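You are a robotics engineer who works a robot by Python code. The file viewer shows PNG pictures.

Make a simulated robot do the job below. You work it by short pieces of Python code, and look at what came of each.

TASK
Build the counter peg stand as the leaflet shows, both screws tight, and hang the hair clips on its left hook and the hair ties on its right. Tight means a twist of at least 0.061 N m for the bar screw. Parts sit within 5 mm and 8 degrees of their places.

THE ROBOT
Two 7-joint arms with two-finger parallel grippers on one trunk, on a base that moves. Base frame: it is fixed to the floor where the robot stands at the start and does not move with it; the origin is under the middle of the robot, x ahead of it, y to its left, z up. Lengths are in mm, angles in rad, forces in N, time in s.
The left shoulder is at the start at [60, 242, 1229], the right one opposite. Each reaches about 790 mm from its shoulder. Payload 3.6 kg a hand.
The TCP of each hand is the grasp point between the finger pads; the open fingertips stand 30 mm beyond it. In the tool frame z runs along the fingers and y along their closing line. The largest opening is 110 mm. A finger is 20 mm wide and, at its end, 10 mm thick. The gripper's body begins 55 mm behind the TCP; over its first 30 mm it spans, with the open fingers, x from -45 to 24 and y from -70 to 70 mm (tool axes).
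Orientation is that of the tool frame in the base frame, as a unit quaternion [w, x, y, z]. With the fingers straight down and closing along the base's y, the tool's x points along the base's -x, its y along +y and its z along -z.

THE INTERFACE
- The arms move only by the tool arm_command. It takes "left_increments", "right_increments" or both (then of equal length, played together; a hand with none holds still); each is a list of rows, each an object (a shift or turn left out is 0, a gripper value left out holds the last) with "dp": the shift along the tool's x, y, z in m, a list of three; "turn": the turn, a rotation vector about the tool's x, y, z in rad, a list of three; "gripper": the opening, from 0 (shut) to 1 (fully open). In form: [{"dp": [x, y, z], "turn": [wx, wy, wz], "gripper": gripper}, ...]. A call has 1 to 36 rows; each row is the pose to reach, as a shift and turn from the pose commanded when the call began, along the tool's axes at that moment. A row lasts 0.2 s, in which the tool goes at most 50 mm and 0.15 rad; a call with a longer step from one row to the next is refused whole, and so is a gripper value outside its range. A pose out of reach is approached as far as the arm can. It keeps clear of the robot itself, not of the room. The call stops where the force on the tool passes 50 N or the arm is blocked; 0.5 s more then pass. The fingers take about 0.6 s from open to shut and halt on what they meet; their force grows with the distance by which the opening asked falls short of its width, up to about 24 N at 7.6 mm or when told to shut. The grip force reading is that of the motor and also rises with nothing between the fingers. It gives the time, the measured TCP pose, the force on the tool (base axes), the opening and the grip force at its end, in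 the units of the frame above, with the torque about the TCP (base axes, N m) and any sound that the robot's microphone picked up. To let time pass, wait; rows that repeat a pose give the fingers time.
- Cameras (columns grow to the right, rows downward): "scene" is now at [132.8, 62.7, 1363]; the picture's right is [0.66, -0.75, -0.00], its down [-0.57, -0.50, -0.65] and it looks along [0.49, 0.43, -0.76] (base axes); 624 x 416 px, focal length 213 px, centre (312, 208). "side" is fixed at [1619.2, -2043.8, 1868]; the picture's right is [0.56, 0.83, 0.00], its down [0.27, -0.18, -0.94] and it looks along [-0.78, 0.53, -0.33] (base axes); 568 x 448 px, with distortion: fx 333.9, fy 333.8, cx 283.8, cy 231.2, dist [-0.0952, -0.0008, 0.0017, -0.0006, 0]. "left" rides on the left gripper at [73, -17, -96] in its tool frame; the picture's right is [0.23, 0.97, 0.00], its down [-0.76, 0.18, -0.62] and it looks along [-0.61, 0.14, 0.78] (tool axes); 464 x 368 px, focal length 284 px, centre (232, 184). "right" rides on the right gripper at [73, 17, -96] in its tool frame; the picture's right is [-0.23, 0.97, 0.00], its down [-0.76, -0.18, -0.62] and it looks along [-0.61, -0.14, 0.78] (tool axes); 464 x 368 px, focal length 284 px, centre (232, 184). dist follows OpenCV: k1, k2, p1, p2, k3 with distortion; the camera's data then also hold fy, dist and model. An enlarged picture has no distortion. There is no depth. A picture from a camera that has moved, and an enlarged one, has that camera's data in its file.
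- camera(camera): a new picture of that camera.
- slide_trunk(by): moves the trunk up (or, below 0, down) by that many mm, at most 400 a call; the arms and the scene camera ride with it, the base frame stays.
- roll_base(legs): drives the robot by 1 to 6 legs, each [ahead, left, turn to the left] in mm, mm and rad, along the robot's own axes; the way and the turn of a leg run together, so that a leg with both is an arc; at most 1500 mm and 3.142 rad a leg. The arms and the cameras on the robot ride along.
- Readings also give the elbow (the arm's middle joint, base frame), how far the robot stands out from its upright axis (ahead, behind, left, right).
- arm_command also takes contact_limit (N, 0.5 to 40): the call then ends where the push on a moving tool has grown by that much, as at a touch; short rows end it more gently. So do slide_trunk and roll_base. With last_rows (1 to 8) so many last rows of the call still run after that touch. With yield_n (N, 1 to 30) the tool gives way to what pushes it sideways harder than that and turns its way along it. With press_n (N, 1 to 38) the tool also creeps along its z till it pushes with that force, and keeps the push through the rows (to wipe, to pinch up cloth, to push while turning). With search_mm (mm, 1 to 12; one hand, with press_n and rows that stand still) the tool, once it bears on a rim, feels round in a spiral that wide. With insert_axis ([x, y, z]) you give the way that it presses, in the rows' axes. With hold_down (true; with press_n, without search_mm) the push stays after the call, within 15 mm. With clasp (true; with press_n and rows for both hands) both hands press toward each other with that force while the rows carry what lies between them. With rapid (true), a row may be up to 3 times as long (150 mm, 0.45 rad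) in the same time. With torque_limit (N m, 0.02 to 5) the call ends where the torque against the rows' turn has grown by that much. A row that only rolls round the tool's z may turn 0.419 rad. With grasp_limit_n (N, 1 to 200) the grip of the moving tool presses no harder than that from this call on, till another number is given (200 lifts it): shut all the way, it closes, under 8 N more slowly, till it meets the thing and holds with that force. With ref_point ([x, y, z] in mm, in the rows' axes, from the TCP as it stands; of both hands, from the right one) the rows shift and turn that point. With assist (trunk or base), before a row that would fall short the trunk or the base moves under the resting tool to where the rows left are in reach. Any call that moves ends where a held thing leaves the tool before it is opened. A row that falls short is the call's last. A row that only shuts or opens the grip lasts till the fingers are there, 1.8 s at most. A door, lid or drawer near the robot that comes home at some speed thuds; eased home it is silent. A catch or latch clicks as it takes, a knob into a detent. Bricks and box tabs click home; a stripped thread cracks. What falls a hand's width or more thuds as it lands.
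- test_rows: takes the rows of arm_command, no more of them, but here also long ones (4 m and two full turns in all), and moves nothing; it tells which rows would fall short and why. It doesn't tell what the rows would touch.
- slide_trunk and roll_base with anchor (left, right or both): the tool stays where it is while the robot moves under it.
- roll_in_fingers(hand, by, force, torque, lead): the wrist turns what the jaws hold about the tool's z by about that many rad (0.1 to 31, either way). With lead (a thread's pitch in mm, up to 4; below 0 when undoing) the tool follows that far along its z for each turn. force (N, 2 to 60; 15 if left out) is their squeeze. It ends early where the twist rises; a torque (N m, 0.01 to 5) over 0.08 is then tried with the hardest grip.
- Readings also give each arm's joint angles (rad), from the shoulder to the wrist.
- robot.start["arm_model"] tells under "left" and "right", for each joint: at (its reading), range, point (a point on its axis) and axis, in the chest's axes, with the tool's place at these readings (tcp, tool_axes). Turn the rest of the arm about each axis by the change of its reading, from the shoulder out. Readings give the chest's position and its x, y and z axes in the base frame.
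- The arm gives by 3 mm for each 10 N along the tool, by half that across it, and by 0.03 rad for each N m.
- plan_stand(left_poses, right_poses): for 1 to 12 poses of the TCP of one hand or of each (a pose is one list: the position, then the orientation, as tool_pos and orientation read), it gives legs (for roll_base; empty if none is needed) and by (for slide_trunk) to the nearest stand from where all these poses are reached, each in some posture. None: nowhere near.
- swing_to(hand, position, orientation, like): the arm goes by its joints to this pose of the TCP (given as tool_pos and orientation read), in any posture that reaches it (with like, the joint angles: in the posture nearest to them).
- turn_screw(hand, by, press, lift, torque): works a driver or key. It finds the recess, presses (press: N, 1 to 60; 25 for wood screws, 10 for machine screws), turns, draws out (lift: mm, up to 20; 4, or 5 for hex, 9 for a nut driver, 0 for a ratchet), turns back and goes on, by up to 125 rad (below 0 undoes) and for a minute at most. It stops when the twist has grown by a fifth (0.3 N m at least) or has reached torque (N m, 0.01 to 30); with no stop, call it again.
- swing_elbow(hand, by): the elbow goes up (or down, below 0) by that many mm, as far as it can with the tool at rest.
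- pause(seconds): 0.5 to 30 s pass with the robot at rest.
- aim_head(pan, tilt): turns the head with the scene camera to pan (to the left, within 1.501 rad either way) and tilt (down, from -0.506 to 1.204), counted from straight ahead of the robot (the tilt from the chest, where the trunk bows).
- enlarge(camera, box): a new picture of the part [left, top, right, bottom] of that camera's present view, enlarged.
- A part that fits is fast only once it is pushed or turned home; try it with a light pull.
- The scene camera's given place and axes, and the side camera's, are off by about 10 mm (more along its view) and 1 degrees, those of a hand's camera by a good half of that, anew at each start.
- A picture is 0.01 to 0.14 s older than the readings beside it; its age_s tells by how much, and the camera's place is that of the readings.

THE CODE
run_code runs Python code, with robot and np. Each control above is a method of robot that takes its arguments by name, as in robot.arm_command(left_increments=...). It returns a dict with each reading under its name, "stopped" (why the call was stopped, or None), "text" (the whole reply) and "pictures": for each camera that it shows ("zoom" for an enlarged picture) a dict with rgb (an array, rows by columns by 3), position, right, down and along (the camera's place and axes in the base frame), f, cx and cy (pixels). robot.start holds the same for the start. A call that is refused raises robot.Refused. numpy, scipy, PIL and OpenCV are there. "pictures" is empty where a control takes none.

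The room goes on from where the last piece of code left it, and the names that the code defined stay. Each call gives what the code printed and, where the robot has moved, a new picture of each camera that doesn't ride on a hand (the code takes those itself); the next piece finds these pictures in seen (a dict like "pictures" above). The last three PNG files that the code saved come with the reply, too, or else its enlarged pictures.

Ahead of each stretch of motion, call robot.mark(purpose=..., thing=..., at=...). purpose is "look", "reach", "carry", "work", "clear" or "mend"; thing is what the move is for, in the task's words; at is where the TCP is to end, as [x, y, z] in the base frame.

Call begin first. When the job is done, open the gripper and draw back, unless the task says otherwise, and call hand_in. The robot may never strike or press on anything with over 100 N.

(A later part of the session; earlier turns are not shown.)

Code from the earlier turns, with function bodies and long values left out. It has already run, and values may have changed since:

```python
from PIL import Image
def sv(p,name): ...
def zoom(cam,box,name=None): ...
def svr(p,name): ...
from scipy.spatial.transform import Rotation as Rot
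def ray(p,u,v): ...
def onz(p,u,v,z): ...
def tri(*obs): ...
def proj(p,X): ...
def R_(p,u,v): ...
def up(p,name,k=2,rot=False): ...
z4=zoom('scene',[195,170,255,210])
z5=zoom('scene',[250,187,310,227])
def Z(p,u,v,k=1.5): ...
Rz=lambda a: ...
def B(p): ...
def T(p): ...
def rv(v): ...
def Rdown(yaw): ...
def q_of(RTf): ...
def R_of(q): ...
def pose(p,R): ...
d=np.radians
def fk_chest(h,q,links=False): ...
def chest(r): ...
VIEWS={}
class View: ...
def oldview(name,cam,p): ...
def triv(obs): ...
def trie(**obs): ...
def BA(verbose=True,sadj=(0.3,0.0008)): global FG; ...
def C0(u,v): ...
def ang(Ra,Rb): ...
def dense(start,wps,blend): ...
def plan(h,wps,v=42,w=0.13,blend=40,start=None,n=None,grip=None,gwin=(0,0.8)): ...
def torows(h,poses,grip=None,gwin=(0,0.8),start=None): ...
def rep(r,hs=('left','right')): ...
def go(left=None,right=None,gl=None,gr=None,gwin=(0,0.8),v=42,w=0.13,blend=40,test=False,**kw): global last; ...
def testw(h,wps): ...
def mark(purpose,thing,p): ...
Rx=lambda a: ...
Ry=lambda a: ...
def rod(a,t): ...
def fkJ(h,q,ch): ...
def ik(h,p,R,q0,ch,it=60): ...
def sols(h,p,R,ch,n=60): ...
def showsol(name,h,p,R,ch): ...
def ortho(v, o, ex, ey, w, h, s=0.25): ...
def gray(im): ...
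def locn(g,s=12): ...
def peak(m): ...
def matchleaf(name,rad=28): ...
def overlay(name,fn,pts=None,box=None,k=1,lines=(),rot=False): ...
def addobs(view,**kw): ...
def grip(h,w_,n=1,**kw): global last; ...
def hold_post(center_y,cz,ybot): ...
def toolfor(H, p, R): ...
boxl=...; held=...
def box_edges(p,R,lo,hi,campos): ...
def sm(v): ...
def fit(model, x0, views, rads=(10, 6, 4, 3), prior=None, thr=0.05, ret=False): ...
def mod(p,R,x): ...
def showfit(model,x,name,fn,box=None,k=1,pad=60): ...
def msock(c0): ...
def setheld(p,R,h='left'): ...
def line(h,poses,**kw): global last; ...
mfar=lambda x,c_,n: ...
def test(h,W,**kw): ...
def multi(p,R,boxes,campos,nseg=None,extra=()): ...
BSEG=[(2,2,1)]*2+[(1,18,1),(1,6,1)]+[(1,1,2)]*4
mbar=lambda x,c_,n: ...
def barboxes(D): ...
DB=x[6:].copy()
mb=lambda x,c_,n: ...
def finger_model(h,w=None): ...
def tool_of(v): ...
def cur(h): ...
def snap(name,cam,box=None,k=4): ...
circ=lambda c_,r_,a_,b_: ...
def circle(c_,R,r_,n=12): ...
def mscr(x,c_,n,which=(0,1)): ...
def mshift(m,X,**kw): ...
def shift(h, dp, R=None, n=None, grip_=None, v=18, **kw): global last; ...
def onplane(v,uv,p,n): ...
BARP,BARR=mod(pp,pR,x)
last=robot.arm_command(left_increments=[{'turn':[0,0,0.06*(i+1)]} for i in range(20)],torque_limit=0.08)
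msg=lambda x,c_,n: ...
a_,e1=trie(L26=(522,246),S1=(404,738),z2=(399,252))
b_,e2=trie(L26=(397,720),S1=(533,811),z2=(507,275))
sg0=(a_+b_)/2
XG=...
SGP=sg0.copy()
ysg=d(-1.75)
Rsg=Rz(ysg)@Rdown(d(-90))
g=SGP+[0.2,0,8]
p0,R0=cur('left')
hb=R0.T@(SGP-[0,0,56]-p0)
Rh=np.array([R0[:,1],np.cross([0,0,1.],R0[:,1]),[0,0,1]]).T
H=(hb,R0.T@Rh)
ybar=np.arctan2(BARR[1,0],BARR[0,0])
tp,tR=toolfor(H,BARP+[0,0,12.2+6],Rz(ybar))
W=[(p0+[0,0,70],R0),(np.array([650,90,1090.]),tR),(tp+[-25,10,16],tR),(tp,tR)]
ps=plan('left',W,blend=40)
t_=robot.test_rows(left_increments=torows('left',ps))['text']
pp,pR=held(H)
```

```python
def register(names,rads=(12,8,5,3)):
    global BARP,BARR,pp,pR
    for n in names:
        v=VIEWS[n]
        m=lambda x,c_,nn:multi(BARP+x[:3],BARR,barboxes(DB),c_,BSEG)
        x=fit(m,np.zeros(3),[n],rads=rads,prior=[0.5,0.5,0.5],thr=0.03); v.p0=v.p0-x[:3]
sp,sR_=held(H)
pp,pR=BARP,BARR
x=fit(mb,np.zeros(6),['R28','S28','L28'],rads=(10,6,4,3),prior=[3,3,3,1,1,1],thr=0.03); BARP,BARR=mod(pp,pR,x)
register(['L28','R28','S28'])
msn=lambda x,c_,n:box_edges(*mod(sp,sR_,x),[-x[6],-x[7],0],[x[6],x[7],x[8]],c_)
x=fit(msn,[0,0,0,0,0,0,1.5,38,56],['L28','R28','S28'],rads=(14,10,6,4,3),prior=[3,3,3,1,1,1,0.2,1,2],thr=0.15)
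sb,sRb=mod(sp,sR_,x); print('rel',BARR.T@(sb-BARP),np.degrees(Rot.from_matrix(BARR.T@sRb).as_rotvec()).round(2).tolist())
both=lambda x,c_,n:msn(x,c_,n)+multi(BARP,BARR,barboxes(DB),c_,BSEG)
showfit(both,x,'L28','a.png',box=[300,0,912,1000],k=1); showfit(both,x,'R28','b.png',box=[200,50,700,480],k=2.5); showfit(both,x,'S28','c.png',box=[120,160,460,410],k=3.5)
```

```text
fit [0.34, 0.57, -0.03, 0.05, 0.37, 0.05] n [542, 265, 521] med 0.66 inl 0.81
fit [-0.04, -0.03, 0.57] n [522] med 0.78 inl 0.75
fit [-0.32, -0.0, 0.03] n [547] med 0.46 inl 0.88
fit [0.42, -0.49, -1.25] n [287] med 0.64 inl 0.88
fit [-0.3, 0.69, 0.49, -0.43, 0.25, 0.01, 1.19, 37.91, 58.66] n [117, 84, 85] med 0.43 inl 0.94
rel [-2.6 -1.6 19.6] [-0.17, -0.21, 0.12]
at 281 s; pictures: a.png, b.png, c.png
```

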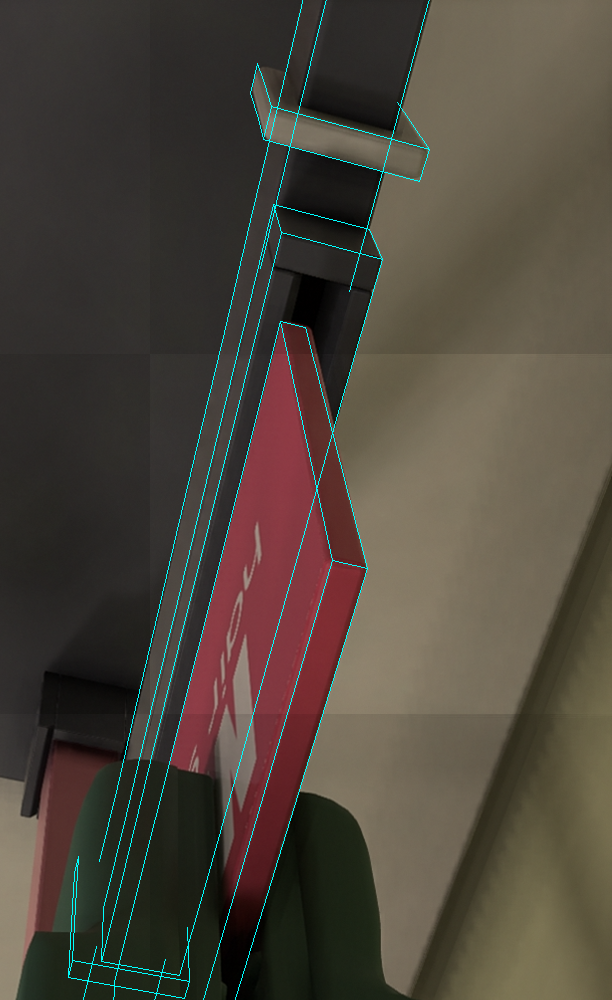

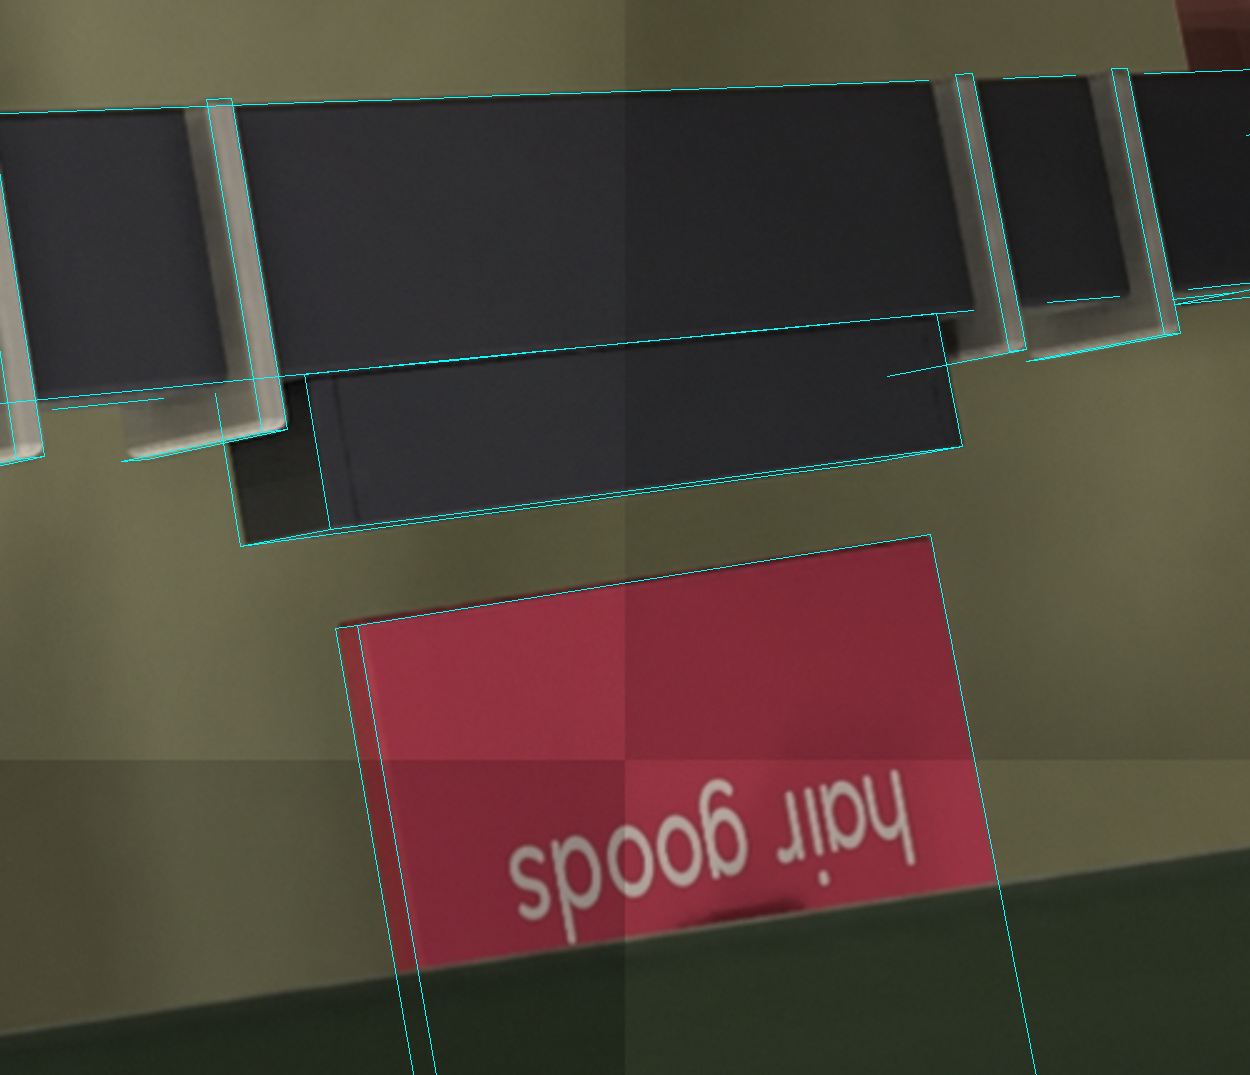

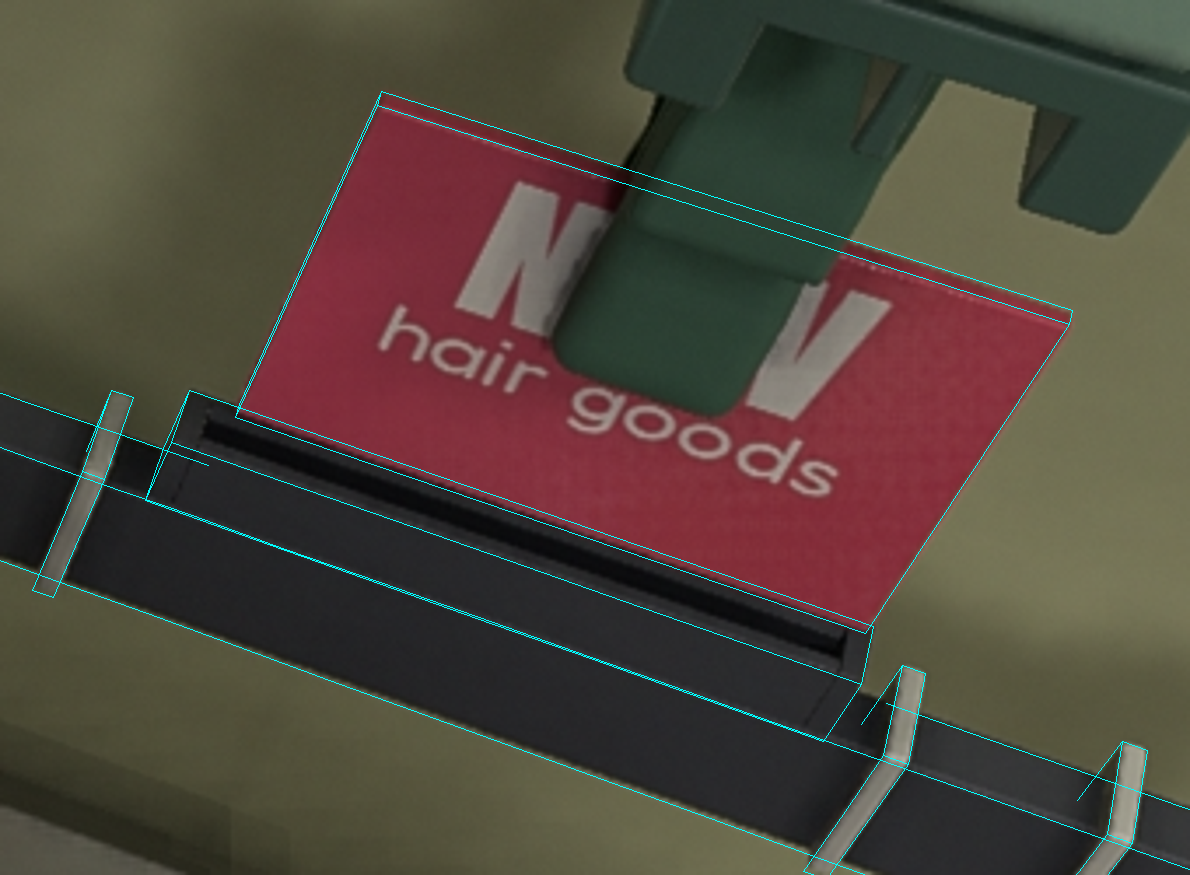

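```python
XN=x.copy()
p0,R0=cur('left'); H=setheld(sb,sRb)
tp,tR=toolfor(H,BARP+[0,0,14.2],Rz(np.arctan2(BARR[1,0],BARR[0,0])))
mark('carry','sign',tp)
shift('left',tp-p0,tR,v=4)
L29=snap('L29','left',[150,0,300,184],6); R29=snap('R29','right',[210,170,360,250],6); S29=snap('S29','scene',[370,170,474,239],6)
register(['L29','R29','S29'])
sp,sR_=held(H)
x=fit(msn,np.r_[np.zeros(6),XN[6:]],['L29','R29','S29'],rads=(10,6,4,3),prior=[3,3,3,1,1,1,0.02,0.02,0.02],thr=0.15)
sb,sRb=mod(sp,sR_,x); rel=BARR.T@(sb-BARP); print('rel',rel,np.degrees(Rot.from_matrix(BARR.T@sRb).as_rotvec()).round(2).tolist())
if abs(rel[0])<1.3 and abs(rel[1])<1.3:
    p0,R0=cur('left'); dxy=-BARR@[rel[0],rel[1],0]
    poses=[(p0+dxy+[0,0,-z],R0) for z in np.r_[0.5,2,3.5,5.5,8,10.5,rel[2]-2,rel[2]-0.5,rel[2]+1,rel[2]+2.5]]
    mark('carry','sign',poses[-1][0])
    line('left',poses,contact_limit=4); print(cur('left')[0]-p0)
R30=snap('R30','right',[210,170,360,250],6); S30=snap('S30','scene',[370,170,474,239],6)
overlay('R30','a.png',k=1.3); overlay('S30','b.png',k=2)
```

```text
t 281.8 stopped: None
left [ 799.   -80.1 1114.7] F [-0.   0.1 -0.9] M [-0.01, 0.0, -0.03] w 2.0 gf 23.5 q [1.447, 0.265, -1.41, 1.25, 2.033, -1.993, 0.276] elb [ 670.7  182.6 1291.9]
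  > left joints allow a turn about the tool's z of: [3.491, -3.316]
fit [0.38, -0.42, 0.7] n [535] med 0.78 inl 0.79
fit [-0.17, -0.05, -0.1] n [551] med 0.49 inl 0.86
fit [0.51, -0.49, -1.26] n [278] med 0.73 inl 0.90
fit [-0.49, 0.66, -0.07, 0.22, 0.05, -0.02, 1.19, 37.9, 58.66] n [121, 96, 85] med 0.37 inl 0.96
rel [ 0.6 -0.1 13.4] [0.08, -0.22, 0.08]
t 284.6 stopped: stopped in row 10 (left hand): the force on the tool changed by as much as was asked; the commanded pose now lies on the row's line, as far along as the tool got
left [ 797.7  -78.3 1101.4] F [-0.   0.6  1.7] M [-0.04, 0.03, 0.03] w 2.0 gf 23.5 q [1.421, 0.264, -1.41, 1.246, 1.998, -1.969, 0.251] elb [ 670.3  183.3 1284.3]
  > left joints allow a turn about the tool's z of: [3.491, -3.316]
  > stopped in row 10 (left hand): the force on the tool changed by as much as was asked; the commanded pose now lies on the row's line, as far along as the tool got
[ -1.1   1.  -13.1]
at 285 s; pictures: scene, side, a.png, b.png
```

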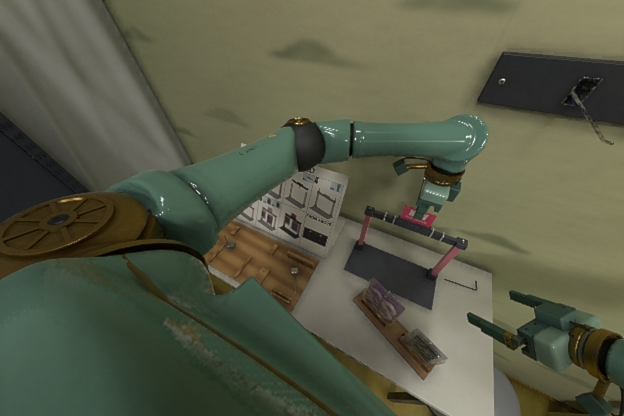

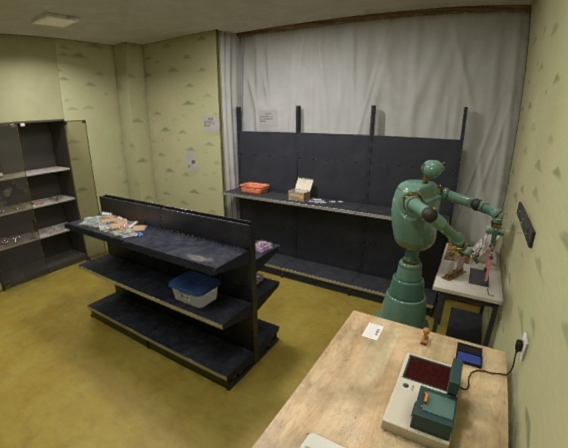

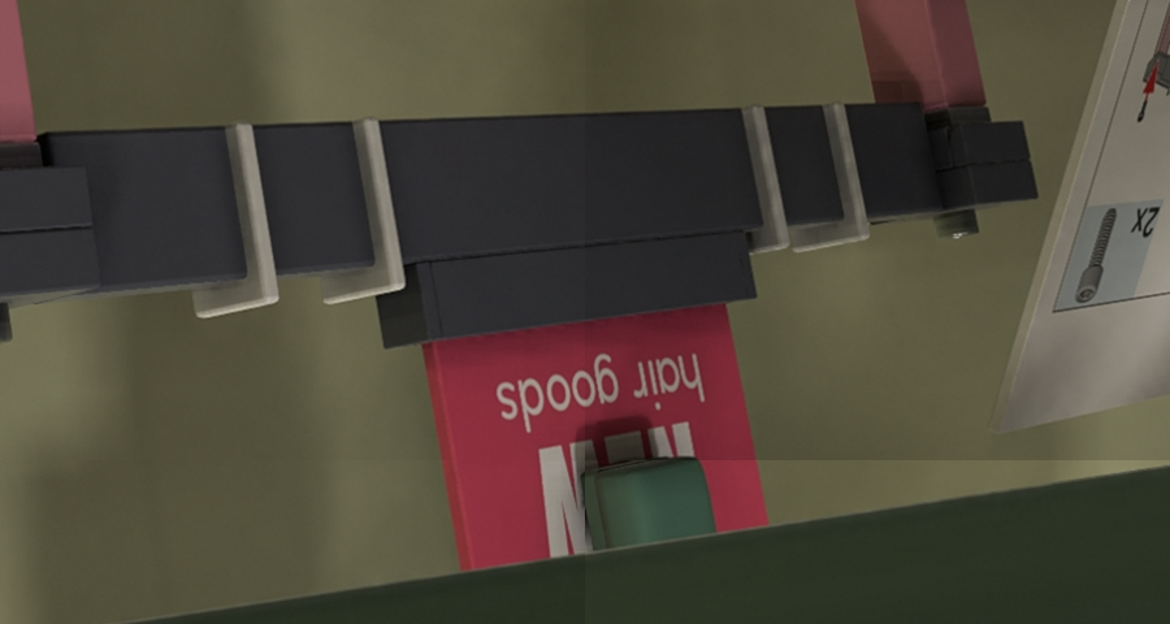

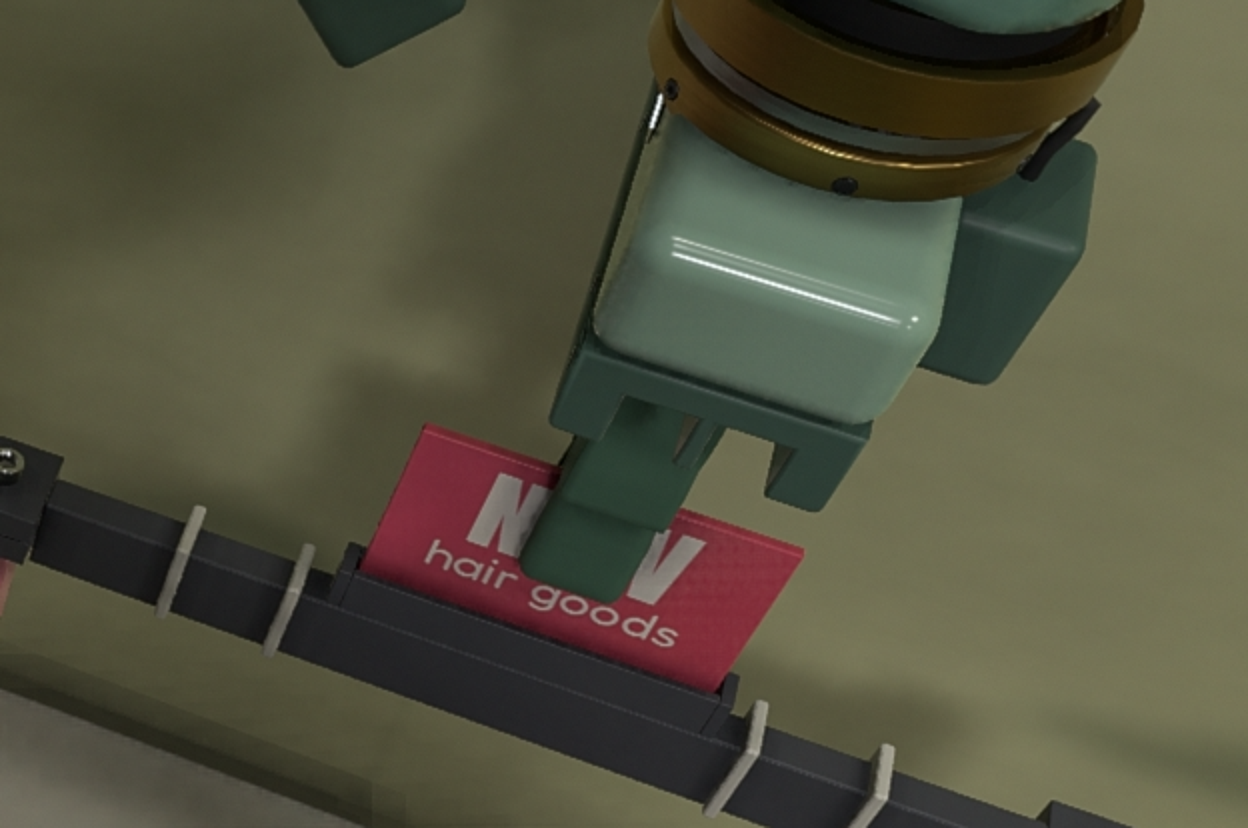

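```python
z5v=oldview('z5','scene',z5); z4v=oldview('z4','scene',z4)
for n,o in dict(FL=dict(L3=(637,634),L26=(864,489),z5=(384.5,155)),FR=dict(L3=(631,692),L26=(877,587),z5=(440,138)),BL=dict(L3=(691,640),z5=(373,120)),BR=dict(L3=(686,698),z5=(429,107.5)),
   botFL=dict(L26=(824,432),z5=(393,204),L3=(643,611)),root=dict(L26=(838,497),z5=(419,188),S1=(570,697)),tip=dict(S1=(570,789),z5=(457,301),S2=(475,782))).items(): print(n,trie(**o))
def crop(name,X,r,k):
    v=VIEWS[name]; u=v.proj(X).astype(int); return np.array(Image.fromarray(v.img).crop((u[0]-r,u[1]-r,u[0]+r,u[1]+r)).resize((k,k),Image.BICUBIC))
Image.fromarray(np.hstack([crop('L3',[612,205,843],70,600),crop('S1',[605,200,843],70,600),crop('L26',[600,210,843],110,600)])).save('a.png')
S31=snap('S31','scene',[200,215,304,284],6)
Image.fromarray(np.hstack([crop('S1',[590,467,850],60,600),crop('z4',[590,467,850],110,600),crop('S31',[590,467,850],60,600)])).save('b.png')
```

```text
FL (array([598.8, 208. , 853.7]), [1.2, 1.2, 0.0])
FR (array([608.4, 191.6, 855.8]), [0.7, 0.8, 0.3])
BL (array([611.8, 216.1, 855.7]), [0.2, 0.2])
BR (array([622.4, 199.7, 854.9]), [0.1, 0.1])
botFL (array([598.8, 208. , 829. ]), [0.7, 0.0, 0.7])
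root (array([602.2, 199.1, 835.5]), [1.7, 0.2, 1.9])
tip (array([554.8, 170.1, 839.5]), [0.6, 0.0, 0.6])
at 285 s; pictures: a.png, b.png
```

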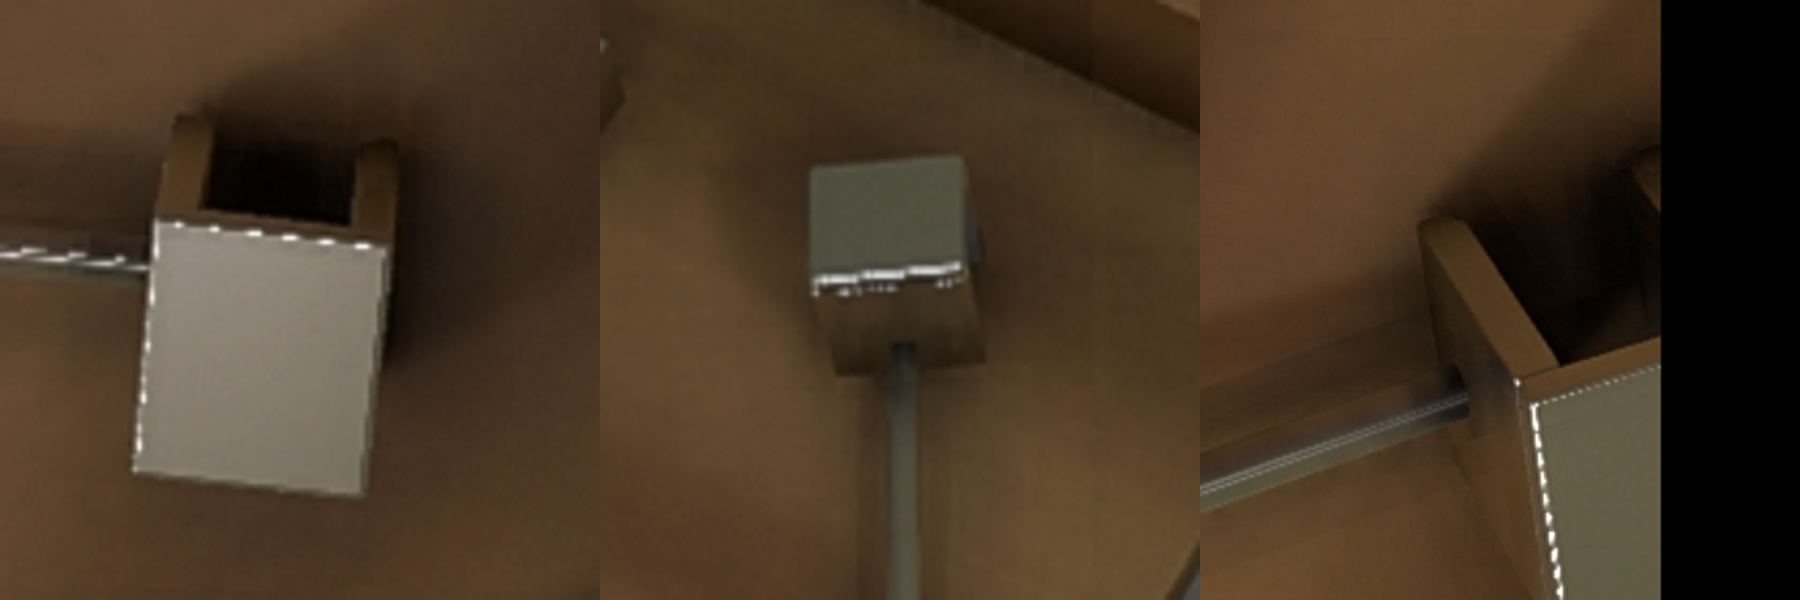

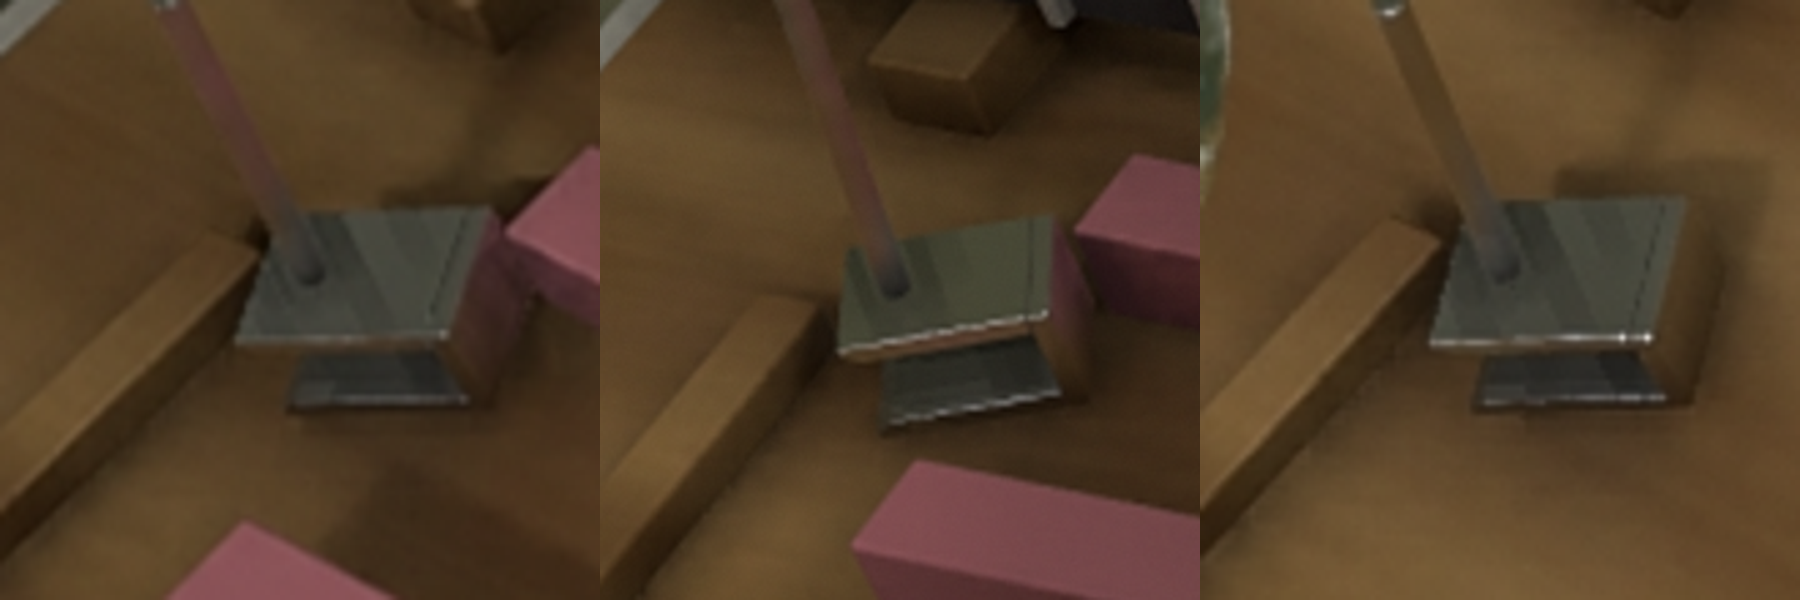

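```python
def cyl_edges(A,Bq,r_,c_,n=4):
    A=np.array(A);Bq=np.array(Bq); t=(Bq-A)/np.linalg.norm(Bq-A); s=np.cross(t,c_-A); s/=np.linalg.norm(s)
    return [(A+(Bq-A)*k/n+sg*r_*s,A+(Bq-A)*(k+1)/n+sg*r_*s,True) for sg in(-1,1) for k in range(n)]
HD=np.array([8.3,10,26,3,19.5,55.5,4,2.0])
def hookE(p,R,D,c_):
    hx,hy,hz,t,rz,rl,rise,rr=D
    bs=[([-hx,-hy,-t],[hx,hy,0]),([-hx,-hy,-hz],[-hx+t,hy,-t]),([hx-t,-hy,-hz],[hx,hy,-t])]
    return multi(p,R,bs,c_,[(2,2,1),(1,2,3),(1,2,3)],extra=cyl_edges(p+R@[-hx-2,0,-rz],p+R@[-hx-rl,0,-rz+rise],rr,c_))
hA0=np.array([610.4,203.9,855]); RA0=Rz(d(31.5))
p0,R0=cur('left')
mark('clear','sign',p0+[0,0,36])
grip('left',18)
RhA=RA0@Rdown(d(-90)); pre=hA0+[0,0,17+35]
W=[(p0+[0,0,42],R0),(np.array([690,70,1110.]),R0),(pre+[0,0,50],RhA),(pre,RhA)]
ps=plan('left',W,blend=25); t_=robot.test_rows(left_increments=torows('left',ps))['text']; print(t_,[p.round(0).tolist() for p,R in ps[:5]])
assert 'every row' in t_
mark('reach','right hook',pre)
go(left=W,blend=25,gl=32,gwin=(0.3,0.7))
L32=snap('L32','left',[70,20,376,200],4)
mhk=lambda x,c_,n:hookE(*mod(hA0,RA0,x),x[6:],c_)
x=fit(mhk,np.r_[np.zeros(6),HD],['L32','L3','L26','S1','z5'],rads=(8,6,4,3),prior=np.r_[2,2,1,0.2,0.2,3,0.5,0.5,1,0.5,1,0.01,2,0.3],thr=0.06)
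hA,RA=mod(hA0,RA0,x); HD=x[6:].copy(); print(hA)
showfit(mhk,x,'L32','a.png'); showfit(mhk,x,'L3','b.png')
```

```text
t 285.1 stopped: None
left [ 796.9  -78.4 1099.9] F [0.  0.1 0.7] M [0.02, 0.01, -0.03] w 18.1 gf 0.1 q [1.421, 0.267, -1.41, 1.25, 1.998, -1.969, 0.251] elb [ 671.3  181.8 1284. ]
  > left joints allow a turn about the tool's z of: [3.491, -3.316]
every row is in reach [[797.0, -77.0, 1110.0], [793.0, -72.0, 1137.0], [770.0, -40.0, 1134.0], [746.0, -8.0, 1127.0], [723.0, 24.0, 1120.0]]
t 288.5 stopped: None
left [610.5 204.2 908.8] F [-0.2  0.1 -0.4] M [0.03, 0.01, -0.01] w 31.9 gf 0.1 q [0.846, 1.168, -1.59, 2.112, 1.271, -1.346, 0.714] elb [ 534.4  446.2 1235.7]
  > left joints allow a turn about the tool's z of: [3.665, -2.269]
  err [0.  0.5 0.9] [0.13, 0.21, 0.19]
fit [-0.54, -0.13, 0.94, -0.07, -1.49, -0.25, 8.05, 9.88, 27.72, 2.69, 20.29, 55.5, 7.29, 1.96] n [229, 71, 92, 72, 104] med 0.58 inl 0.79
[609.9 203.8 855.9]
at 289 s; pictures: scene, side, a.png, b.png
```

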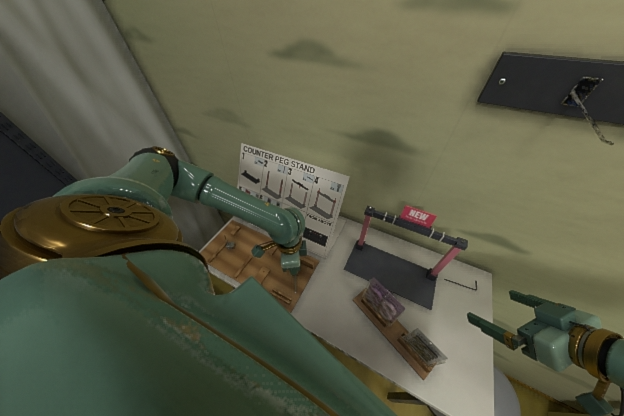

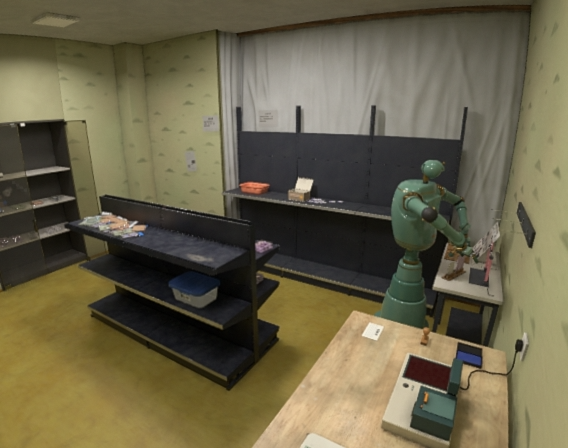

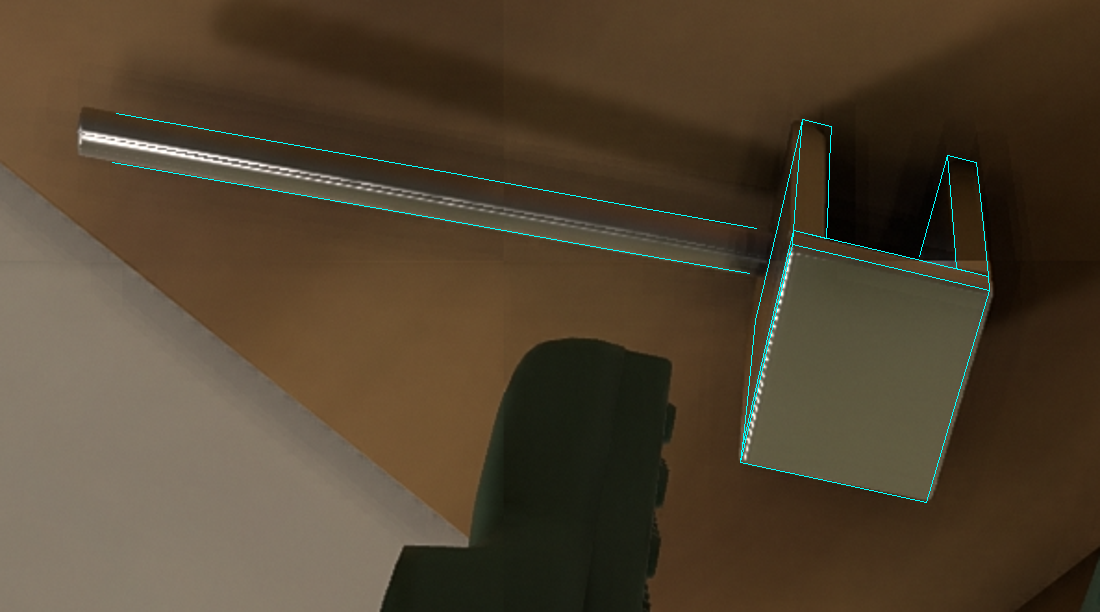

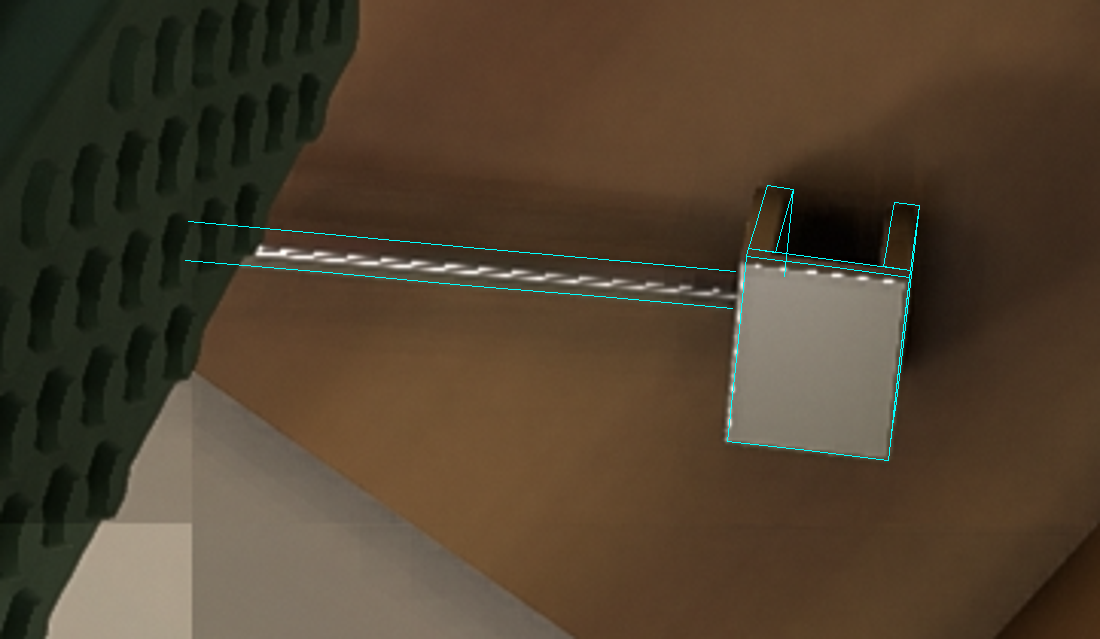

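```python
HD=np.array([8.2,10,27,2.8,20,58,5.5,2.0]); hA=np.array([610.1,203.8,855.7]); RA=Rz(d(31.3)); RhA=RA@Rdown(d(-90))
g=hA+[0,0,17.3]
mark('reach','right hook',g)
go(left=[(g,RhA)],v=16,gl=26)
assert last['stopped'] is None and np.linalg.norm(last['left_wrist_force'])<3
grip('left',0)
p0,R0=cur('left'); hb=R0.T@(hA-p0); hb[1]=0
Rh=np.array([R0[:,1],np.cross([0,0,1.],R0[:,1]),[0,0,1]]).T; Rh[:,1]/=np.linalg.norm(Rh[:,1]); Rh[:,2]=np.cross(Rh[:,0],Rh[:,1])
H=(hb,R0.T@Rh); print(H[0])
RB=Rz(np.arctan2(BARR[1,0],BARR[0,0])); placeR=BARP+RB@[0,-62.2,2.8]; placeL=BARP+RB@[0,62.2,2.8]
tp,tR=toolfor(H,placeR+[0,0,24.2+9],RB)
W=[(p0+[0,0,70],R0),(np.array([670,60,1075.]),tR),(tp+[-45,5,12],tR),(tp,tR)]
ps=plan('left',W,blend=40); t_=robot.test_rows(left_increments=torows('left',ps))['text']; print(t_)
print([(p+R@(H[0]+H[1]@[0,0,-27])).round(0).tolist() for p,R in ps])
print([(p+R@(H[0]+H[1]@[-66,0,-17])).round(0).tolist() for p,R in ps])
```

```text
t 289.8 stopped: None
left [609.5 203.6 872.3] F [ 0.5  0.3 -0.7] M [0.01, 0.0, -0.01] w 26.1 gf 0.1 q [0.784, 1.11, -1.602, 2.011, 1.176, -1.26, 0.682] elb [ 535.4  437.4 1218.2]
  > left joints allow a turn about the tool's z of: [3.84, -2.443]
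  err [ 0. -1. -1.] [-0.07, -0.46, -0.16]
t 290.4 stopped: None
left [609.8 203.5 872. ] F [-0.6  0.5  0.6] M [0.0, 0.0, 0.01] w 16.3 gf 24.2 q [0.784, 1.108, -1.602, 2.009, 1.178, -1.26, 0.681] elb [ 535.4  434.7 1212.5]
  > left joints allow a turn about the tool's z of: [3.84, -2.443]
[ 1.1  0.  16. ]
every row is in reach
[[610.0, 204.0, 839.0], [610.0, 204.0, 869.0], [615.0, 192.0, 906.0], [626.0, 166.0, 934.0], [638.0, 137.0, 961.0], [650.0, 109.0, 987.0], [662.0, 81.0, 1013.0], [675.0, 48.0, 1031.0], [690.0, 12.0, 1038.0], [705.0, -25.0, 1043.0], [721.0, -62.0, 1048.0], [736.0, -98.0, 1053.0], [758.0, -131.0, 1054.0], [786.0, -138.0, 1048.0], [796.0, -140.0, 1046.0]]
[[554.0, 170.0, 848.0], [554.0, 169.0, 878.0], [557.0, 160.0, 916.0], [565.0, 140.0, 944.0], [574.0, 119.0, 970.0], [585.0, 99.0, 997.0], [596.0, 78.0, 1023.0], [609.0, 50.0, 1041.0], [624.0, 14.0, 1048.0], [639.0, -23.0, 1053.0], [655.0, -60.0, 1058.0], [670.0, -96.0, 1063.0], [692.0, -129.0, 1064.0], [720.0, -136.0, 1058.0], [730.0, -137.0, 1056.0]]
at 290 s; pictures: scene, side
```

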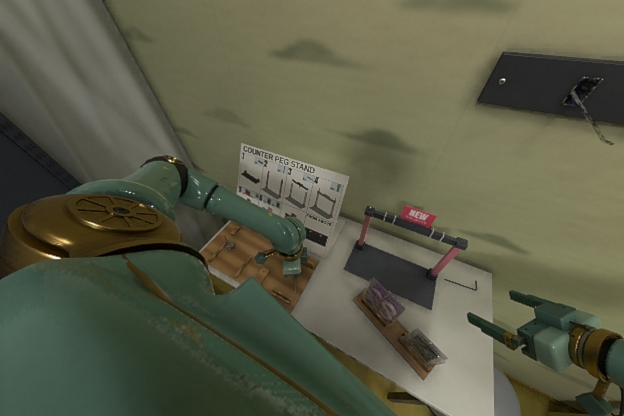

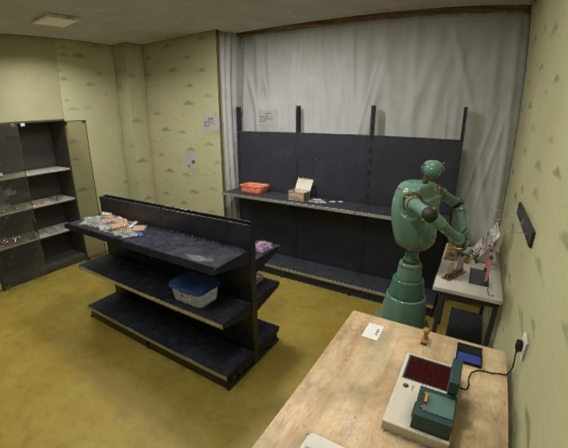

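```python
mark('carry','right hook',tp)
go(left=W,blend=40)
L33=snap('L33','left',[150,20,300,184],6); R33=snap('R33','right',[170,170,320,250],6); S33=snap('S33','scene',[390,180,494,249],6)
register(['L33','R33','S33'])
hp,hR=held(H)
mh=lambda x,c_,n:hookE(*mod(hp,hR,x),HD,c_)
x=fit(mh,np.zeros(6),['L33','R33','S33'],rads=(16,10,6,4,3),prior=[3,3,3,1,0.5,0.5],thr=0.06)
hb_,hRb=mod(hp,hR,x); print('rel',RB.T@(hb_-placeR),np.degrees(Rot.from_matrix(RB.T@hRb).as_rotvec()).round(2).tolist())
showfit(mh,x,'L33','a.png',box=[0,0,900,984],k=1); showfit(mh,x,'R33','b.png',pad=100); showfit(mh,x,'S33','c.png')
```

```text
t 294.0 stopped: None
left [ 795.9 -139.3 1088.7] F [-0.6  0.8 -0.8] M [0.03, 0.01, 0.03] w 16.3 gf 24.2 q [1.415, 0.047, -1.408, 0.977, 1.944, -1.918, 0.18] elb [ 655.   116.8 1280.1]
  > left joints allow a turn about the tool's z of: [3.142, -2.967]
  err [ 0.5  0.7 -0. ] [-0.13, 0.12, -0.07]
fit [-0.39, 2.69, 3.89] n [416] med 0.67 inl 0.76
fit [0.22, 0.4, -0.12] n [511] med 0.58 inl 0.89
fit [0.5, -0.28, -0.34] n [293] med 0.45 inl 0.89
fit [-0.47, -0.34, 0.16, 0.72, -0.6, -0.06] n [256, 171, 87] med 0.70 inl 0.76
rel [ 0.   0.3 33.3] [0.6, -0.46, -0.14]
at 294 s; pictures: scene, side, a.png, b.png, c.png
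```

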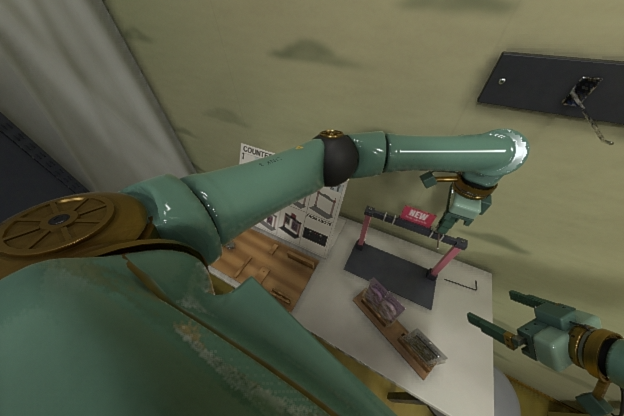

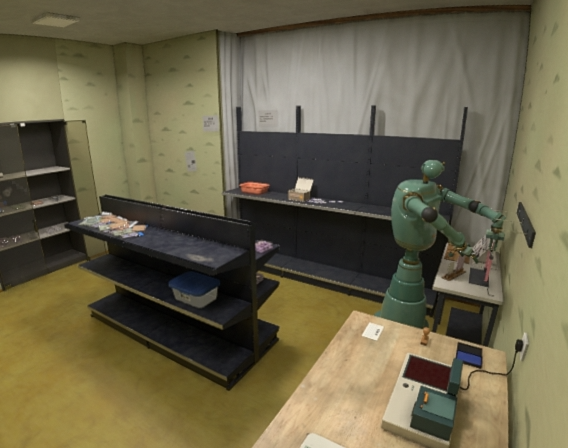

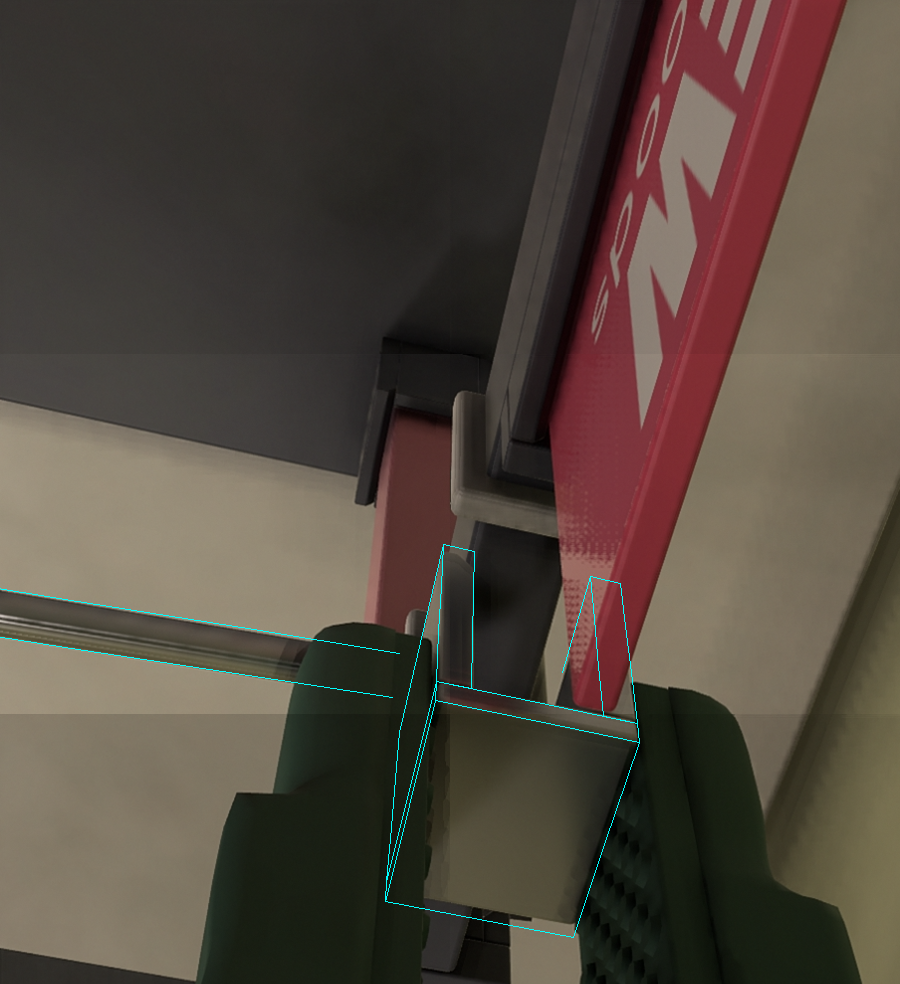

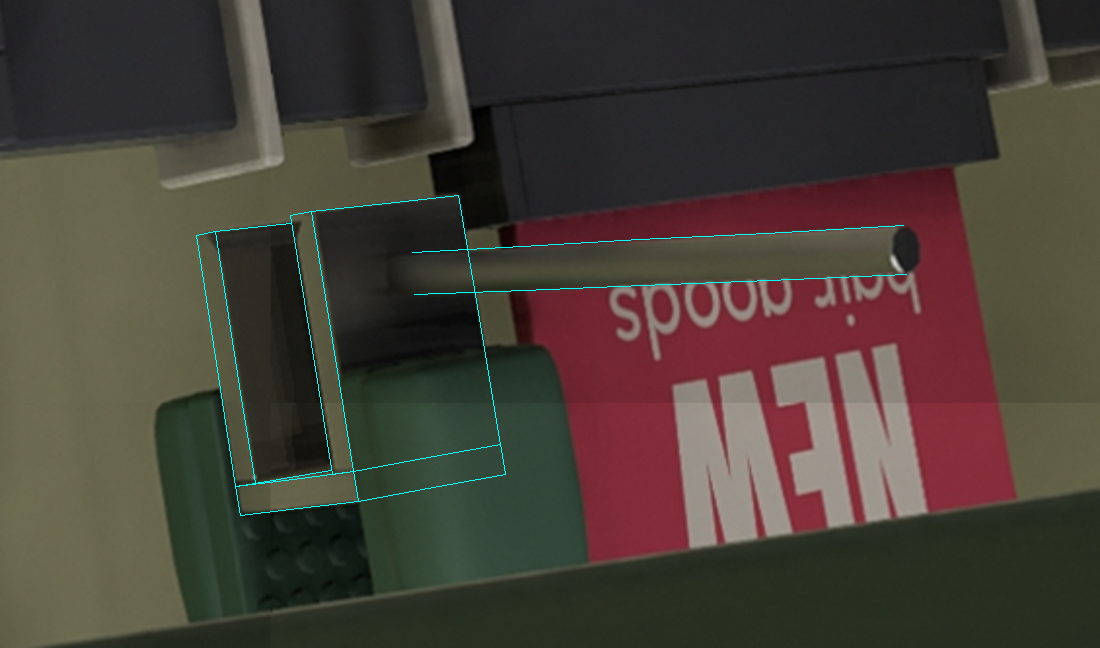

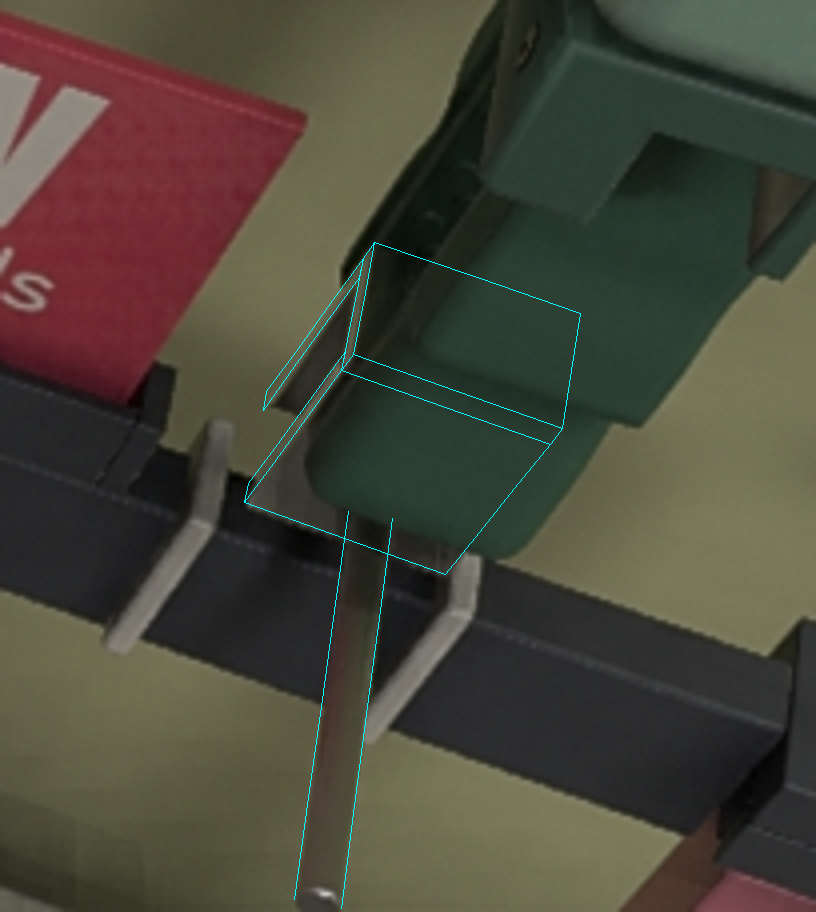

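```python
x=fit(mh,x,['R33','S33'],rads=(6,4,3),prior=[3,3,3,1,0.5,0.5],thr=0.06)
hb_,hRb=mod(hp,hR,x); rel=RB.T@(hb_-placeR); print('rel',rel,np.degrees(Rot.from_matrix(RB.T@hRb).as_rotvec()).round(2).tolist())
assert abs(rel[0])<1.5 and abs(rel[1])<1.5
p0,R0=cur('left'); dxy=-RB@[rel[0],rel[1],0]
poses=[(p0+dxy+[0,0,-z],R0) for z in np.r_[2,4.5,7,9.5,12,16,21,26,rel[2]-3.5,rel[2]-1.5,rel[2],rel[2]+1.5,rel[2]+3]]
mark('carry','right hook',poses[-1][0])
line('left',poses,contact_limit=5); print(cur('left')[0]-p0)
R34=snap('R34','right',[170,170,320,250],6); S34=snap('S34','scene',[390,180,494,249],6)
overlay('R34','a.png',k=1.5); overlay('S34','b.png',k=2)
```

```text
fit [-0.92, -0.7, 0.17, 0.93, -0.62, -0.41] n [173, 91] med 0.43 inl 0.91
rel [-0.4 -0.  33.3] [0.81, -0.48, -0.49]
t 297.2 stopped: stopped in row 13 (left hand): the force on the tool changed by as much as was asked; the commanded pose now lies on the row's line, as far along as the tool got
left [ 796.4 -141.  1057.5] F [-0.1  0.6  1.7] M [0.01, 0.02, 0.02] w 16.3 gf 23.8 q [1.36, 0.028, -1.414, 0.927, 1.869, -1.852, 0.12] elb [ 651.   111.2 1268.3]
  > left joints allow a turn about the tool's z of: [3.142, -2.967]
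  > stopped in row 13 (left hand): the force on the tool changed by as much as was asked; the commanded pose now lies on the row's line, as far along as the tool got
[  0.1  -0.7 -31. ]
at 297 s; pictures: scene, side, a.png, b.png
```

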